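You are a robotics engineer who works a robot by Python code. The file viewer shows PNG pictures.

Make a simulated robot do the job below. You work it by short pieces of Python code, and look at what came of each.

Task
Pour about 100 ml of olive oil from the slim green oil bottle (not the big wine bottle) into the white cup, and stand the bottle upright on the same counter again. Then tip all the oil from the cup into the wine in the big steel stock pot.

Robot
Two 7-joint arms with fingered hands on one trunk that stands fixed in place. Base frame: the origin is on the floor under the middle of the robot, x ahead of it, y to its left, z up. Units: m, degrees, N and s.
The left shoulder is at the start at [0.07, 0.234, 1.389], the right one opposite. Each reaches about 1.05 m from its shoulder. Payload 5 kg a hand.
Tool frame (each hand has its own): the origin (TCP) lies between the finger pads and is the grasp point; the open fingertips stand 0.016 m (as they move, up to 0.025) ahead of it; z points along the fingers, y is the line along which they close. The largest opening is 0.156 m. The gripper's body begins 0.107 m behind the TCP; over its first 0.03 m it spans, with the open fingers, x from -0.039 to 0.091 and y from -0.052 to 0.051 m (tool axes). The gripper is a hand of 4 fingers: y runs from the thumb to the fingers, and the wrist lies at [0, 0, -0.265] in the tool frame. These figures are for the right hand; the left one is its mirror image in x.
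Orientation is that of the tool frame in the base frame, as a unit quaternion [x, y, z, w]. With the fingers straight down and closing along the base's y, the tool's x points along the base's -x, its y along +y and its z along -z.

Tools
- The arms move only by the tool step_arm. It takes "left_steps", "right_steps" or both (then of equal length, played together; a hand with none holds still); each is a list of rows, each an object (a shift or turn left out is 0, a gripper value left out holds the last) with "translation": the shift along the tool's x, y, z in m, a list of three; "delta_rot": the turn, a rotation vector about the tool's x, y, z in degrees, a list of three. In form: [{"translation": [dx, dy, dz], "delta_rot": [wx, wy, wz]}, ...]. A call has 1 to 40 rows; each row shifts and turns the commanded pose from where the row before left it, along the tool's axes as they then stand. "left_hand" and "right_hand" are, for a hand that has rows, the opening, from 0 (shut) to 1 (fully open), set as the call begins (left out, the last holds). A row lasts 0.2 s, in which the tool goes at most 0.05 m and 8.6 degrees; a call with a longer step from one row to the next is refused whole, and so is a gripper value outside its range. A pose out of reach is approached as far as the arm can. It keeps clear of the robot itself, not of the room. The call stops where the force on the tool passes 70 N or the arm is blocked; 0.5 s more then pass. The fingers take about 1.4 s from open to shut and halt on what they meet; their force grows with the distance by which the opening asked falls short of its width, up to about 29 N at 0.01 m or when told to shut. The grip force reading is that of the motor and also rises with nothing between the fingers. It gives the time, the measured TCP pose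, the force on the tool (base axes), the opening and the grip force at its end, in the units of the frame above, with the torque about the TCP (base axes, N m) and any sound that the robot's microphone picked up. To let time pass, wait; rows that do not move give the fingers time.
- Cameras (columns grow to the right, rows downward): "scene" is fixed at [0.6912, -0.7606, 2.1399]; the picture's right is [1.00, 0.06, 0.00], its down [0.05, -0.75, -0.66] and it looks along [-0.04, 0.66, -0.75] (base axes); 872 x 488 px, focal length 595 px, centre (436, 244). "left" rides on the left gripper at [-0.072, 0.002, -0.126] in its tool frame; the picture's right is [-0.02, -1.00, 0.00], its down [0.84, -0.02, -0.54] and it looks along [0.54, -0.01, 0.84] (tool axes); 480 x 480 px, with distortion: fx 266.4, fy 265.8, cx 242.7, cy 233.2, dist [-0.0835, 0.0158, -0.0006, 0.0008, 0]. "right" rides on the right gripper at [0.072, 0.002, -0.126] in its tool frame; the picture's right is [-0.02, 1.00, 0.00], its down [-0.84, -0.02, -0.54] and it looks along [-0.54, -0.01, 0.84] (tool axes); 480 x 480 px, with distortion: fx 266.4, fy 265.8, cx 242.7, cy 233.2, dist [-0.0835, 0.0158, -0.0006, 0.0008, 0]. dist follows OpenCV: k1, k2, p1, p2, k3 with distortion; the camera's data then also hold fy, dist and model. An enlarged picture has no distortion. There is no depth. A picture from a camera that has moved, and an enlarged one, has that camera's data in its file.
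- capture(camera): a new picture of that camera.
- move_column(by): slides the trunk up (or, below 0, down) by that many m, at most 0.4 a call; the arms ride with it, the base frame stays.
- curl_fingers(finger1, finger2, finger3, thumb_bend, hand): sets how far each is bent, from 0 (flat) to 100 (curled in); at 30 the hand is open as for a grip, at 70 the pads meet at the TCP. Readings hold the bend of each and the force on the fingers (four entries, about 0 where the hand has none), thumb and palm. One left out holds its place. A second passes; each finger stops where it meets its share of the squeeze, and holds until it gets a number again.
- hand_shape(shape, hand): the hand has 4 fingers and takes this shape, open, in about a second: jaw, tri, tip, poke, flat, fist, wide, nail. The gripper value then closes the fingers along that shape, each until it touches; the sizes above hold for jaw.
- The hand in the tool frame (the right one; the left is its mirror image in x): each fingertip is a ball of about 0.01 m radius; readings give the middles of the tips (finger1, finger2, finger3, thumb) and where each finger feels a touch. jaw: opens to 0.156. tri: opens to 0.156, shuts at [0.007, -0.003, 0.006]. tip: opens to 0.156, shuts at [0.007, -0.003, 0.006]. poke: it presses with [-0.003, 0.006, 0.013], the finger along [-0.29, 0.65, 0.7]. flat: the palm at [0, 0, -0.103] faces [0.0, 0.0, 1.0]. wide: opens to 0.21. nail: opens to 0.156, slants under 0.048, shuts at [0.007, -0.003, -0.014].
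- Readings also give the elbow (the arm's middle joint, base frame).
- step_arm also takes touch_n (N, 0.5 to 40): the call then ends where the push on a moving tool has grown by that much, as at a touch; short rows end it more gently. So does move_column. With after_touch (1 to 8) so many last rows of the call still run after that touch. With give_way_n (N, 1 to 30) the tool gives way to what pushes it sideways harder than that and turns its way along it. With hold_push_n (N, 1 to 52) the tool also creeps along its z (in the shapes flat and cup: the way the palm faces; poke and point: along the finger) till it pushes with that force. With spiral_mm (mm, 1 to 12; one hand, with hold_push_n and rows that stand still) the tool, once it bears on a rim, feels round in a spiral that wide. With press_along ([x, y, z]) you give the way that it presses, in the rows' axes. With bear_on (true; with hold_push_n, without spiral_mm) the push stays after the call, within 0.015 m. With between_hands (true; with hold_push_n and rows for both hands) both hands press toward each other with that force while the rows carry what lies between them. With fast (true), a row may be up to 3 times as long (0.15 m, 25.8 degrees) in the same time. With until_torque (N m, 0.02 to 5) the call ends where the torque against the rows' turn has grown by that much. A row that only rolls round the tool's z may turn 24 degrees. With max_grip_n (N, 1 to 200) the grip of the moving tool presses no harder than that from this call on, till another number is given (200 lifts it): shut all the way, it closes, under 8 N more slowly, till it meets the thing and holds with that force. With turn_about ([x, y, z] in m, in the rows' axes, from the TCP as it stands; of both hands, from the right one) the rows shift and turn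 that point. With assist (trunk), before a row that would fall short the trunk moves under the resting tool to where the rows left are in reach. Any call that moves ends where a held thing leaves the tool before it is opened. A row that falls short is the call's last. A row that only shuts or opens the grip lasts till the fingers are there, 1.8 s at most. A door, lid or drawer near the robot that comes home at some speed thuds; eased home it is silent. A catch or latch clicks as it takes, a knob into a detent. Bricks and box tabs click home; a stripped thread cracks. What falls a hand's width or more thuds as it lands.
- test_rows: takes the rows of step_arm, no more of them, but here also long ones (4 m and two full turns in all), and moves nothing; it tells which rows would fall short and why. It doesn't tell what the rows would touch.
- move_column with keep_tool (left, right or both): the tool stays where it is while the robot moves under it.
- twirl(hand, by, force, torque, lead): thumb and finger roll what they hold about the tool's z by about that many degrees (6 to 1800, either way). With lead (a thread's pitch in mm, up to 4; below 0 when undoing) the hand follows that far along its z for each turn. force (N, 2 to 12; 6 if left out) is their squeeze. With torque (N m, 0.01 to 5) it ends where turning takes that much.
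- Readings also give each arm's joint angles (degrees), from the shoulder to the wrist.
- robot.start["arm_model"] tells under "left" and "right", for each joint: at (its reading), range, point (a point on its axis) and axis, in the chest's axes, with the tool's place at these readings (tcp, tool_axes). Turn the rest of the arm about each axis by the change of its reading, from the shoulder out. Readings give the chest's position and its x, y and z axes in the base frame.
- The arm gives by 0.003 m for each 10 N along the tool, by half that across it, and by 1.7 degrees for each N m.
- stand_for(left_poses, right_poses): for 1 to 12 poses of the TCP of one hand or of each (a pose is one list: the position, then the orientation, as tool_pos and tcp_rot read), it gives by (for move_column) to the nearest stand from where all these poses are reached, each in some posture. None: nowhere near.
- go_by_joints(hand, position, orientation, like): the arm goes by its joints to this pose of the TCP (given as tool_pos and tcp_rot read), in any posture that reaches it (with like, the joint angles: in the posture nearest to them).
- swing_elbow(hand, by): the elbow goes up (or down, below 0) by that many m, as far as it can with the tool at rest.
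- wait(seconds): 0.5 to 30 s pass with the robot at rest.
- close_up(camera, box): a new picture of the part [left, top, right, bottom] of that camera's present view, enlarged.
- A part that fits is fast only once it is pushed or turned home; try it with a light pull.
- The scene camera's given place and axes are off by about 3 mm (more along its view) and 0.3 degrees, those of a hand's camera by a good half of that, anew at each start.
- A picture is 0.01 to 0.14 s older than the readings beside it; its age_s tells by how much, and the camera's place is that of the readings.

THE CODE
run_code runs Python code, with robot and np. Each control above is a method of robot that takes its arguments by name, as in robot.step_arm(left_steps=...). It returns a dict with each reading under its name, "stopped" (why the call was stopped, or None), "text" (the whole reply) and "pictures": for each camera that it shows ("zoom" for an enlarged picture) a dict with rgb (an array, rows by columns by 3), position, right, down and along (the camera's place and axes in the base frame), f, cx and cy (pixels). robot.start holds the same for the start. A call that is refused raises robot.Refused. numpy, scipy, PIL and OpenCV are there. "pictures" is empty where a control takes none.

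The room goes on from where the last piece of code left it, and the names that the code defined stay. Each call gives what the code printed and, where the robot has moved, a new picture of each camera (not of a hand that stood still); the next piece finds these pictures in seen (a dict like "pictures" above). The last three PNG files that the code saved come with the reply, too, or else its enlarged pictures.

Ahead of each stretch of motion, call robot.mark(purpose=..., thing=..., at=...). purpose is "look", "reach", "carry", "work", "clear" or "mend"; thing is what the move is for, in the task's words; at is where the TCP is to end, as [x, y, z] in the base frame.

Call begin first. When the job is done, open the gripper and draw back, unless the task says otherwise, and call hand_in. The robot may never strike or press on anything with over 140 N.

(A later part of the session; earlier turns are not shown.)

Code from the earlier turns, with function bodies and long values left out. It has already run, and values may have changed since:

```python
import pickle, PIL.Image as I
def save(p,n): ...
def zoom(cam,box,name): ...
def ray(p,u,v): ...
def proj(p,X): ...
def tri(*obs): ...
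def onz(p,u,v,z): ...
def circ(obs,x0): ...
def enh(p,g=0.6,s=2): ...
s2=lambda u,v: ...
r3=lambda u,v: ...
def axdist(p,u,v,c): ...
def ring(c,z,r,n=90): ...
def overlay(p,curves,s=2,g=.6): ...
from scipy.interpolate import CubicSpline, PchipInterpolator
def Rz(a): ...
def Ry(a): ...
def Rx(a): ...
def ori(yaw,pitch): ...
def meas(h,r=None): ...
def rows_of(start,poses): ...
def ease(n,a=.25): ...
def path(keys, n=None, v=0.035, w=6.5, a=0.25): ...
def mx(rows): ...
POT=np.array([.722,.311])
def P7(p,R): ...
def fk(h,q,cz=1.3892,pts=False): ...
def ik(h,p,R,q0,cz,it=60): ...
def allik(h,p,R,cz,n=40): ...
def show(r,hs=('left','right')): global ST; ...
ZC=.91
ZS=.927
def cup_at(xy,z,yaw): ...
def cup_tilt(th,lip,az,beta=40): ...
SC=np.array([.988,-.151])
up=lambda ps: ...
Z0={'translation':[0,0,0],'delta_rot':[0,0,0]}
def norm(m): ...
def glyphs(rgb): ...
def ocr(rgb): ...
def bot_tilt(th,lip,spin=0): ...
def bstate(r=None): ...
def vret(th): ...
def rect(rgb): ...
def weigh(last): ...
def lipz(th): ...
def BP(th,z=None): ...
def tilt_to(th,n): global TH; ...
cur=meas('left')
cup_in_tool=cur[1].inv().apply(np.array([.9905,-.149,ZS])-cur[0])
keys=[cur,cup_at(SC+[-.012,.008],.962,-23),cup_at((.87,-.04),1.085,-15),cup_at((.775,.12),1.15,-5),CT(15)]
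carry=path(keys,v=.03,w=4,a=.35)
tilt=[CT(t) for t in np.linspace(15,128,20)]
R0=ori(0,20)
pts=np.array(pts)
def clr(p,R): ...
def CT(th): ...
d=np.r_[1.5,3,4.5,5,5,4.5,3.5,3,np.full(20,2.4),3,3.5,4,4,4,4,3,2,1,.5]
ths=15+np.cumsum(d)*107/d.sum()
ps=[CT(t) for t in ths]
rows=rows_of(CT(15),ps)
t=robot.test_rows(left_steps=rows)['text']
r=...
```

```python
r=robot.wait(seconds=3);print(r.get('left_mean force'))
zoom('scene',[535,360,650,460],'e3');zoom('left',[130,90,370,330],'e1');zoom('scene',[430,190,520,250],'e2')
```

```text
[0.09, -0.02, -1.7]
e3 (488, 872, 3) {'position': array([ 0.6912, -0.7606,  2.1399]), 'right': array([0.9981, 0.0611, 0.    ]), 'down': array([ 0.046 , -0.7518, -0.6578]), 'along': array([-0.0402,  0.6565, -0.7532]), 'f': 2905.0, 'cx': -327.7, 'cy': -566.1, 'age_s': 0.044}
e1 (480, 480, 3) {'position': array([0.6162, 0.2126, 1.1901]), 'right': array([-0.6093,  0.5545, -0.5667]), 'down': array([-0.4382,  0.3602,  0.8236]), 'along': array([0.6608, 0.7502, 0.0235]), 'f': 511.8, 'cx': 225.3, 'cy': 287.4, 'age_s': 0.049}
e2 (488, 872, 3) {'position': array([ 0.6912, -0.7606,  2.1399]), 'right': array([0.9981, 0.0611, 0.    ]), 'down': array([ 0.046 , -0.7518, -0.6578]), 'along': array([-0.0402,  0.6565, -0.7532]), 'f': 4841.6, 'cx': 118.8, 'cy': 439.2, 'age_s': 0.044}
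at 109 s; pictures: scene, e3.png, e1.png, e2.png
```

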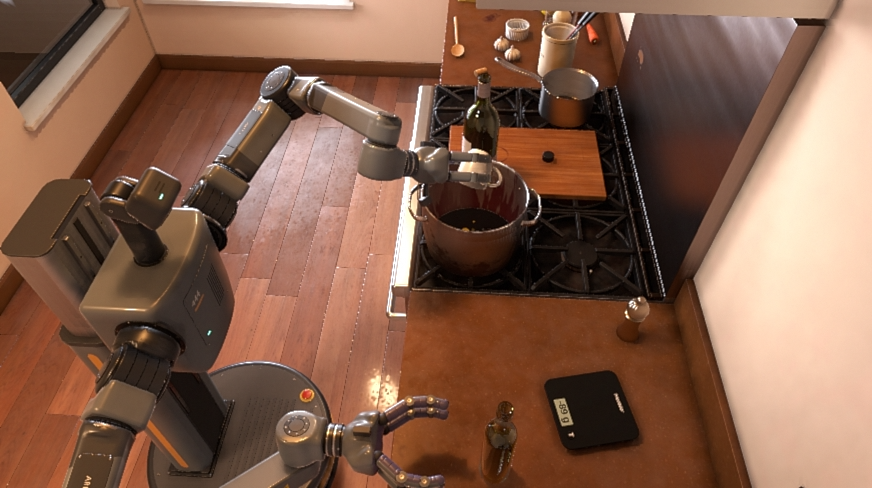

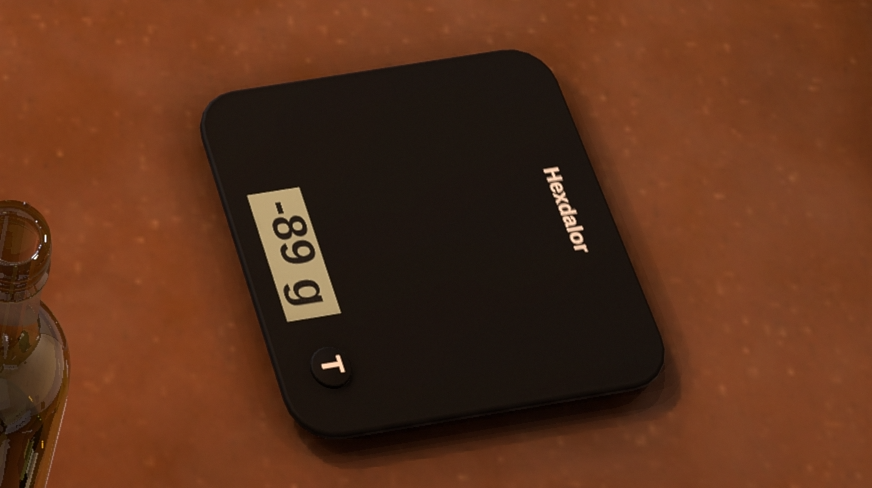

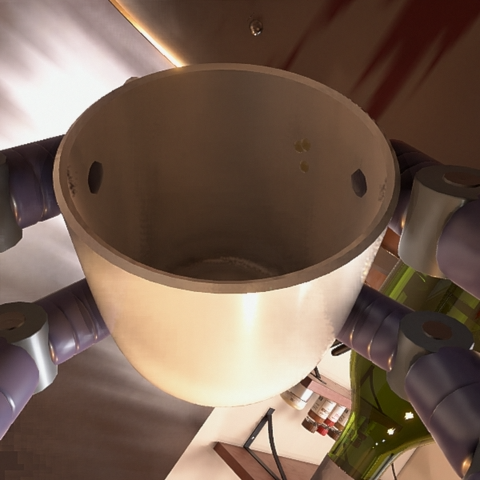

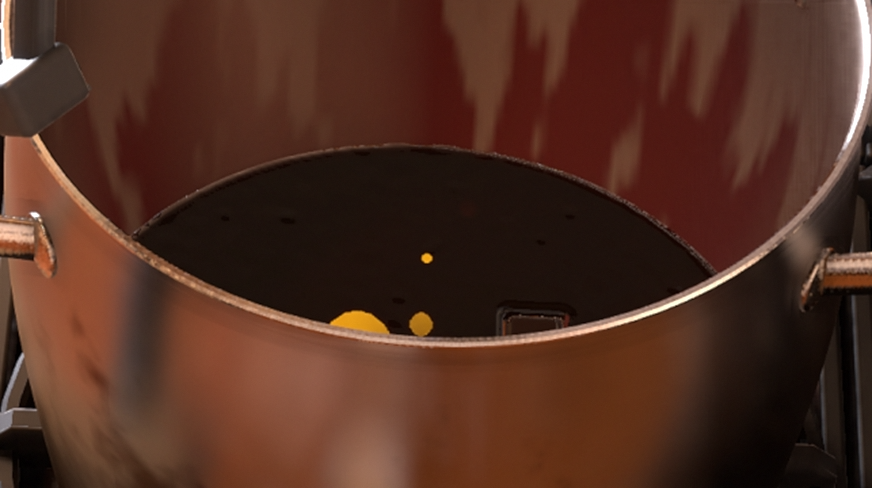

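```python
HOME=np.array([.664,-.001])
d=np.r_[2,5,np.full(14,7.3)];ths=122-np.cumsum(d)*107/d.sum()
p1=[CT(t) for t in ths]
keys=[CT(15),cup_at((.705,.25),1.155,1),cup_at((.69,.13),1.15,-5),cup_at((.67,.025),1.06,-9),cup_at(HOME,.96,-10),cup_at(HOME,ZC+.009,-10)]
p2=path(keys,n=21,v=.03,w=5,a=.3)
ps=p1+p2;rows=rows_of(CT(122),ps);print(mx(rows),[clr(*q) for q in ps])
print('handle',min(float(np.linalg.norm((p+R.apply(pts))[:,None]-np.array([[.545,.31,1.1],[.555,.265,1.1],[.555,.355,1.1]]),axis=2).min()) for p,R in ps))
t=robot.test_rows(left_steps=rows)['text'];print(t)
if t.startswith('every') and min(clr(*q) for q in ps)>.025:
    robot.mark(purpose='carry',thing='white cup',at=[float(x) for x in cup_at(HOME,ZC,-10)[0]])
    r=robot.step_arm(left_steps=rows);show(r,['left']);print(ps[-1][0])
```

```text
(37, np.float64(0.0336), np.float64(10.71)) [0.042, 0.049, 0.054, 0.059, 0.06, 0.054, 0.049, 0.044, 0.041, 0.04, 0.041, 0.043, 0.045, 0.047, 0.05, 0.055, 0.055, 0.057, 0.058, 0.061, 0.059, 0.049, 0.043, 0.042, 0.041, 0.047, 0.05, 0.058, 0.075, 0.086, 0.097, 0.104, 0.109, 0.109, 0.109, 0.109, 0.109]
handle 0.07440935319951458
every row is in reach
left fingertips at the last pose, as now bent (base frame): [[0.677, 0.039, 0.985], [0.662, 0.04, 0.944], [0.648, -0.041, 0.944], [0.663, -0.045, 0.986]]
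Traceback (most recent call last):
  File "code38", line 12, in <module>
    r=robot.step_arm(left_steps=rows);show(r,['left']);print(ps[-1][0])
Refused: row 6 steps farther than a row can; nothing moved
at 109 s; pictures: scene
```

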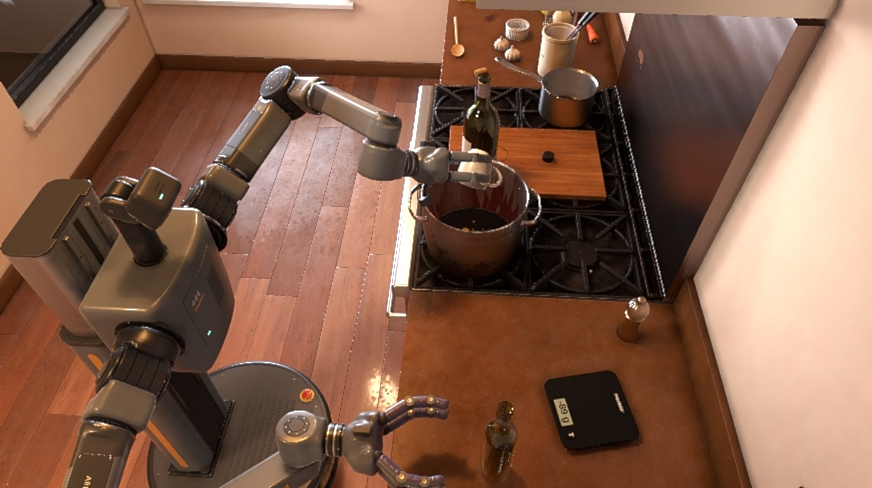

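```python
tf=np.linspace(122,15,215);Rs_=[CT(t)[1] for t in tf];s=np.r_[0,np.cumsum([np.degrees((Rs_[i].inv()*Rs_[i+1]).magnitude()) for i in range(214)])]
d=np.r_[2.5,5.5,np.full(16,7.6),5.5];ths=np.interp(np.cumsum(d)/d.sum()*s[-1],s,tf)
ps=[CT(t) for t in ths]+p2;rows=rows_of(CT(122),ps);print(mx(rows),min(clr(*q) for q in ps))
t=robot.test_rows(left_steps=rows)['text'];print(t)
if t.startswith('every') and mx(rows)[2]<8.6:
    robot.mark(purpose='carry',thing='white cup',at=[float(x) for x in cup_at(HOME,ZC,-10)[0]])
    r=robot.step_arm(left_steps=rows);show(r,['left']);print(ps[-1][0])
```

```text
(40, np.float64(0.0336), np.float64(7.44)) 0.04
every row is in reach
left fingertips at the last pose, as now bent (base frame): [[0.677, 0.039, 0.985], [0.662, 0.039, 0.944], [0.648, -0.041, 0.944], [0.663, -0.045, 0.986]]
t 117.0 stopped None chest [-0.0003, -0.0005, 1.099] {}
  left [0.656, -0.0012, 0.9677] z [ 0.925 -0.166 -0.343] F [-0.6, 0.1, -1.6] T [0.01, 0.0, 0.02] w 0.0655 g 22.0 q [109.9, 41.7, -105.0, 126.1, -151.0, 69.3, 3.2] el [0.3399, 0.444, 1.1868]
[ 0.6585 -0.      0.9679]
at 117 s; pictures: scene, left
```

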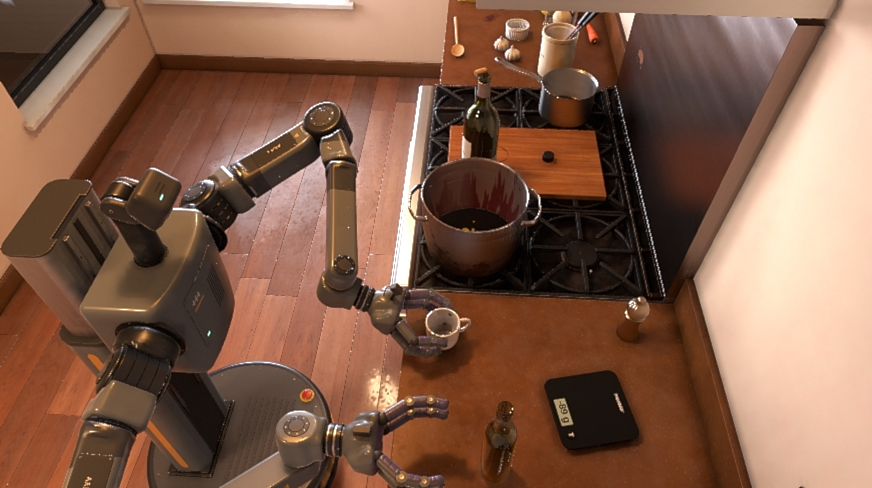

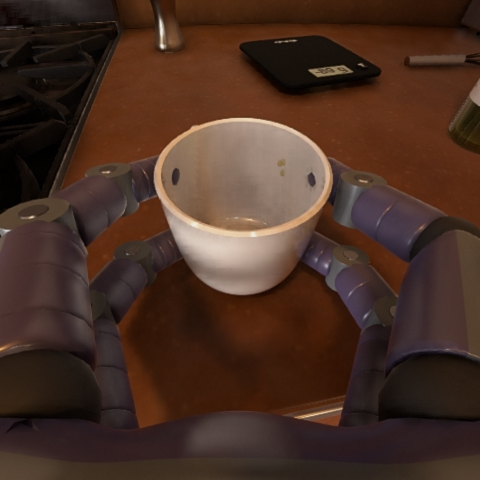

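```python
cur=meas('left')
ps=[(cur[0]+[0,0,-d],cur[1]) for d in (.003,.0055,.007,.0085,.0095,.0105,.0115,.0125,.0135,.0145)]
robot.mark(purpose='carry',thing='white cup',at=[float(x) for x in cur[0]-[0,0,.009]])
r=robot.step_arm(left_steps=rows_of(cur,ps),touch_n=2.5);show(r,['left'])
if r['stopped'] and r['left_tool_pos'][2]<.962:
    cur=meas('left');end=(cur[0]-cur[1].apply([0,0,.09])+[0,.01,.05],cur[1])
    robot.mark(purpose='clear',thing='white cup',at=[float(x) for x in end[0]])
    r=robot.step_arm(left_steps=[Z0],left_hand=0.8);show(r,['left'])
    cur=meas('left');rows=rows_of(cur,path([cur,(cur[0]-cur[1].apply([0,0,.05])+[0,0,.01],cur[1]),end],n=8))
    t=robot.test_rows(left_steps=rows)['text'];print(t)
    if r['left_width']>.11 and t.startswith('every'):
        r=robot.step_arm(left_steps=rows);show(r)
        a=np.asarray(robot.start['pictures']['scene']['rgb']);b=np.asarray(robot.capture(camera='scene')['pictures']['scene']['rgb'])
        I.fromarray(np.hstack([a[:,380:720],b[:,380:720]])).resize((1360,976),I.LANCZOS).save('cmp.png')
        zoom('scene',[390,270,680,488],'f1');zoom('scene',[390,140,570,310],'f2')
```

```text
t 119.6 stopped stopped in row 10 (left hand): the force on the tool changed by as much as was asked; the commanded pose now lies on the row's line, as far along as the tool got chest [0.0002, -0.0004, 1.1002] {}
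  left [0.6567, -0.0002, 0.9568] z [ 0.924 -0.165 -0.345] F [-0.3, -0.7, 0.9] T [0.02, 0.02, 0.02] w 0.0655 g 22.4 q [109.2, 41.0, -106.2, 125.8, -152.6, 69.3, 4.5] el [0.3419, 0.4386, 1.1829]
t 121.7 stopped None chest [0.0004, -0.0004, 1.1002] {}
  left [0.6568, -0.0001, 0.9566] z [ 0.924 -0.168 -0.342] F [-0.5, -1.3, -0.4] T [-0.02, 0.0, 0.01] w 0.1217 g 0.1 q [109.1, 41.0, -106.2, 125.9, -152.8, 69.3, 4.6] el [0.3419, 0.4386, 1.1829]
every row is in reach
left fingertips at the last pose, as now bent (base frame): [[0.598, 0.093, 1.054], [0.584, 0.094, 1.013], [0.559, -0.047, 1.013], [0.574, -0.048, 1.054]]
t 123.7 stopped None chest [0.0004, -0.0006, 1.0999] {}
  left [0.5727, 0.0231, 1.0353] z [ 0.927 -0.159 -0.341] F [0.5, 0.1, 0.3] T [-0.01, 0.0, 0.0] w 0.1217 g 0.1 q [118.1, 49.8, -99.1, 138.7, -139.2, 75.9, 0.2] el [0.2965, 0.4812, 1.2153]
  right [0.6659, -0.3103, 1.0488] z [ 1.    -0.001  0.003] F [-0.6, 0.5, 0.0] T [0.02, 0.01, 0.02] w 0.1254 g 0.1 q [-41.8, 83.7, 23.6, 134.9, -26.8, -43.8, 14.2] el [0.0736, -0.5863, 1.0644]
f1 (488, 872, 3) {'position': array([ 0.6912, -0.7606,  2.1399]), 'right': array([0.9981, 0.0611, 0.    ]), 'down': array([ 0.046 , -0.7518, -0.6578]), 'along': array([-0.0402,  0.6565, -0.7532]), 'f': 1332.5, 'cx': 214.4, 'cy': -58.2, 'age_s': 0.05}
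f2 (488, 872, 3) {'position': array([ 0.6912, -0.7606,  2.1399]), 'right': array([0.9981, 0.0611, 0.    ]), 'down': array([ 0.046 , -0.7518, -0.6578]), 'along': array([-0.0402,  0.6565, -0.7532]), 'f': 1708.8, 'cx': 309.7, 'cy': 298.5, 'age_s': 0.05}
at 124 s; pictures: scene, left, cmp.png, f1.png, f2.png
```

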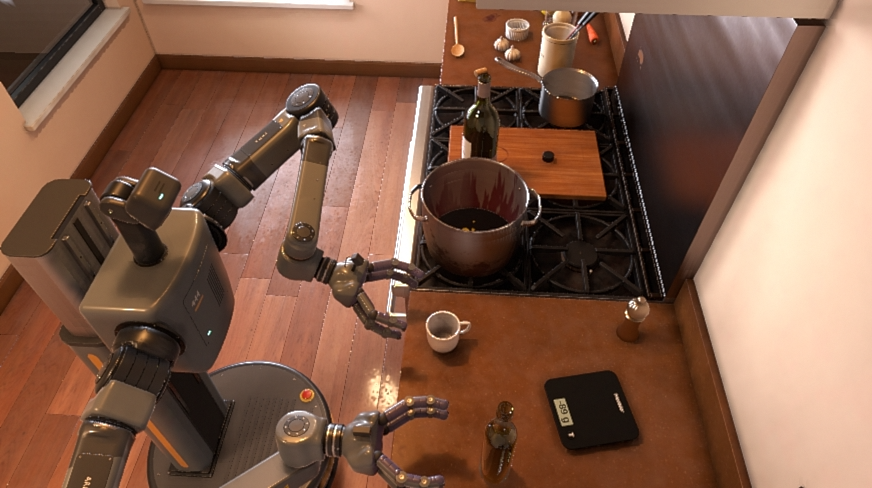

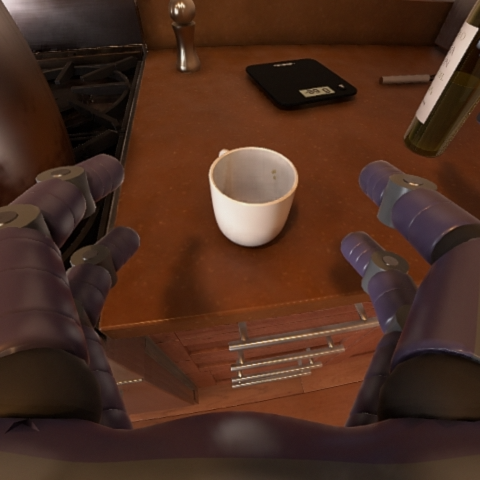

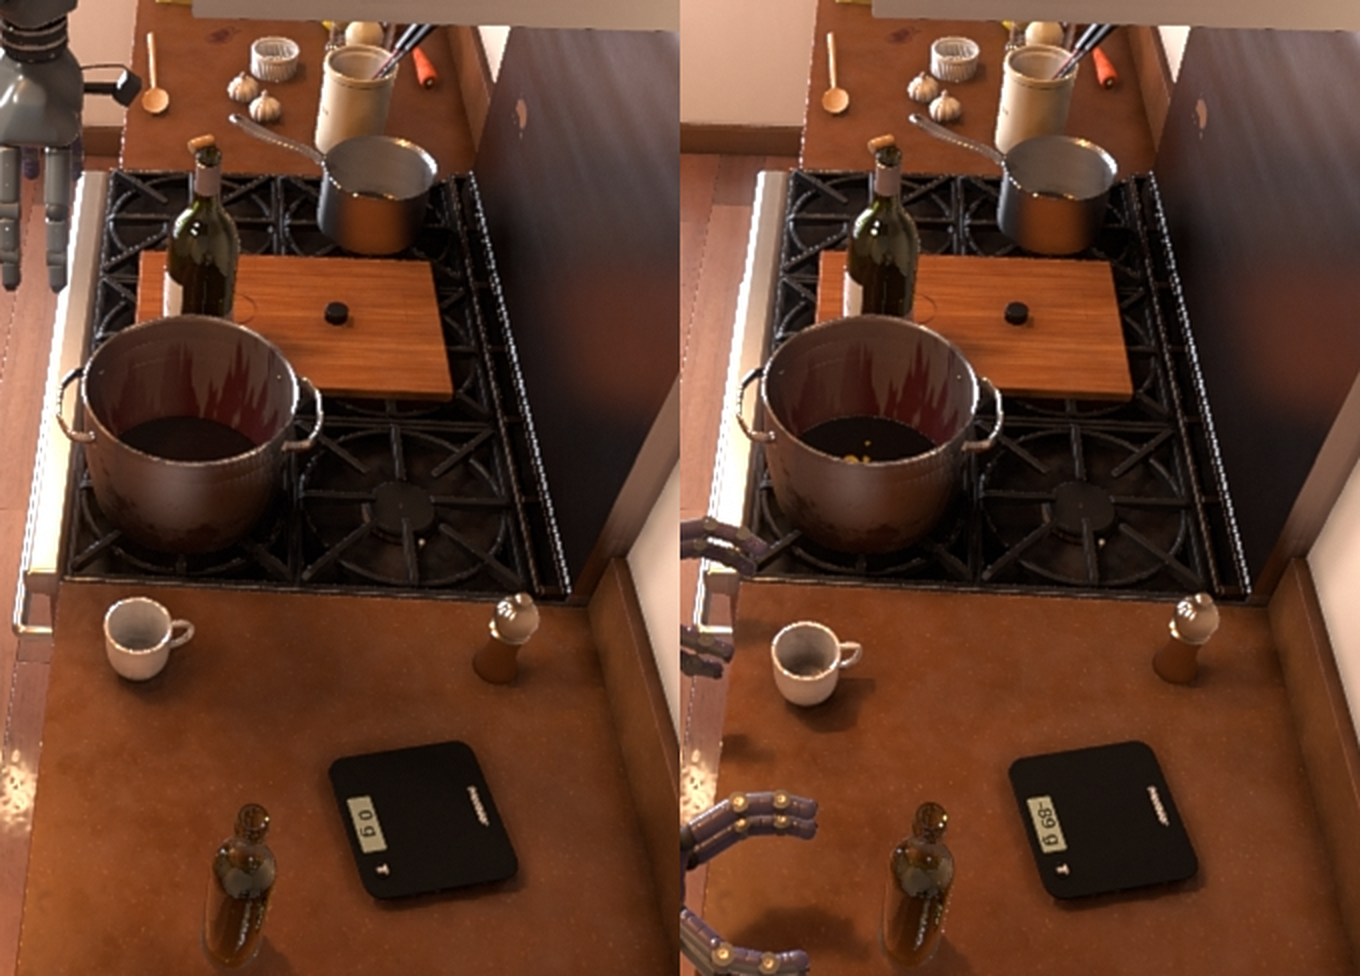

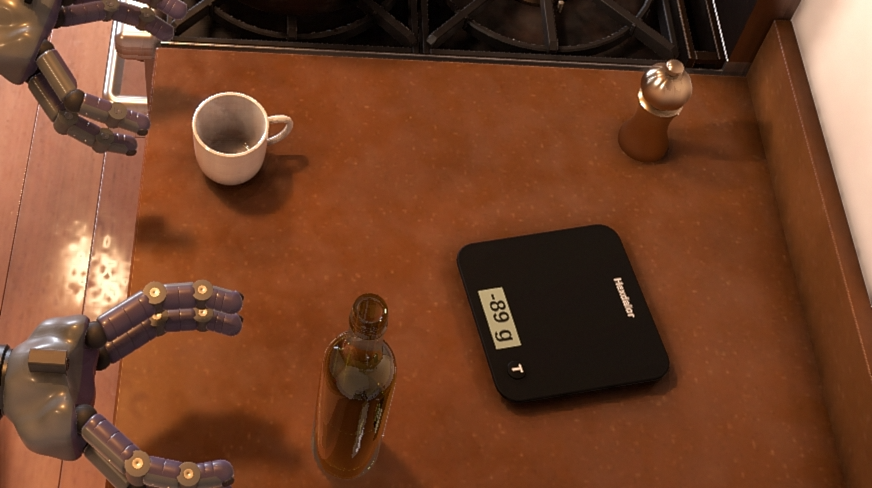

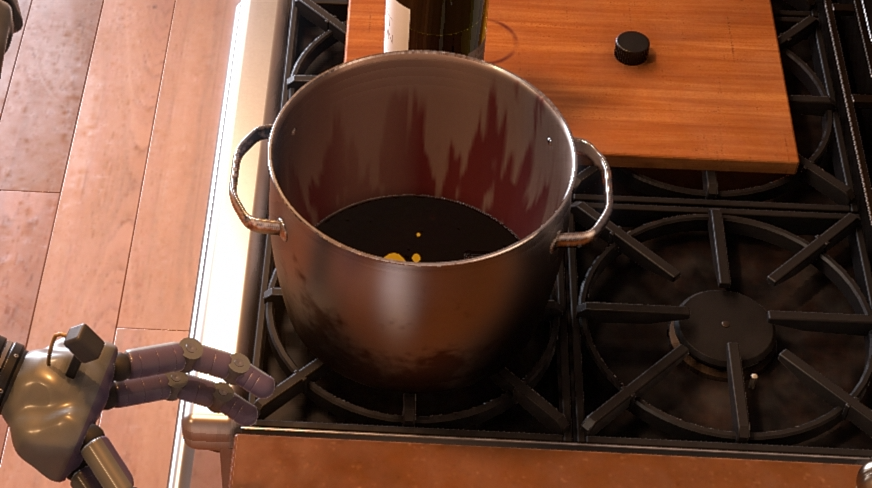

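Request:
hand_in()

```text
Handed in.
```

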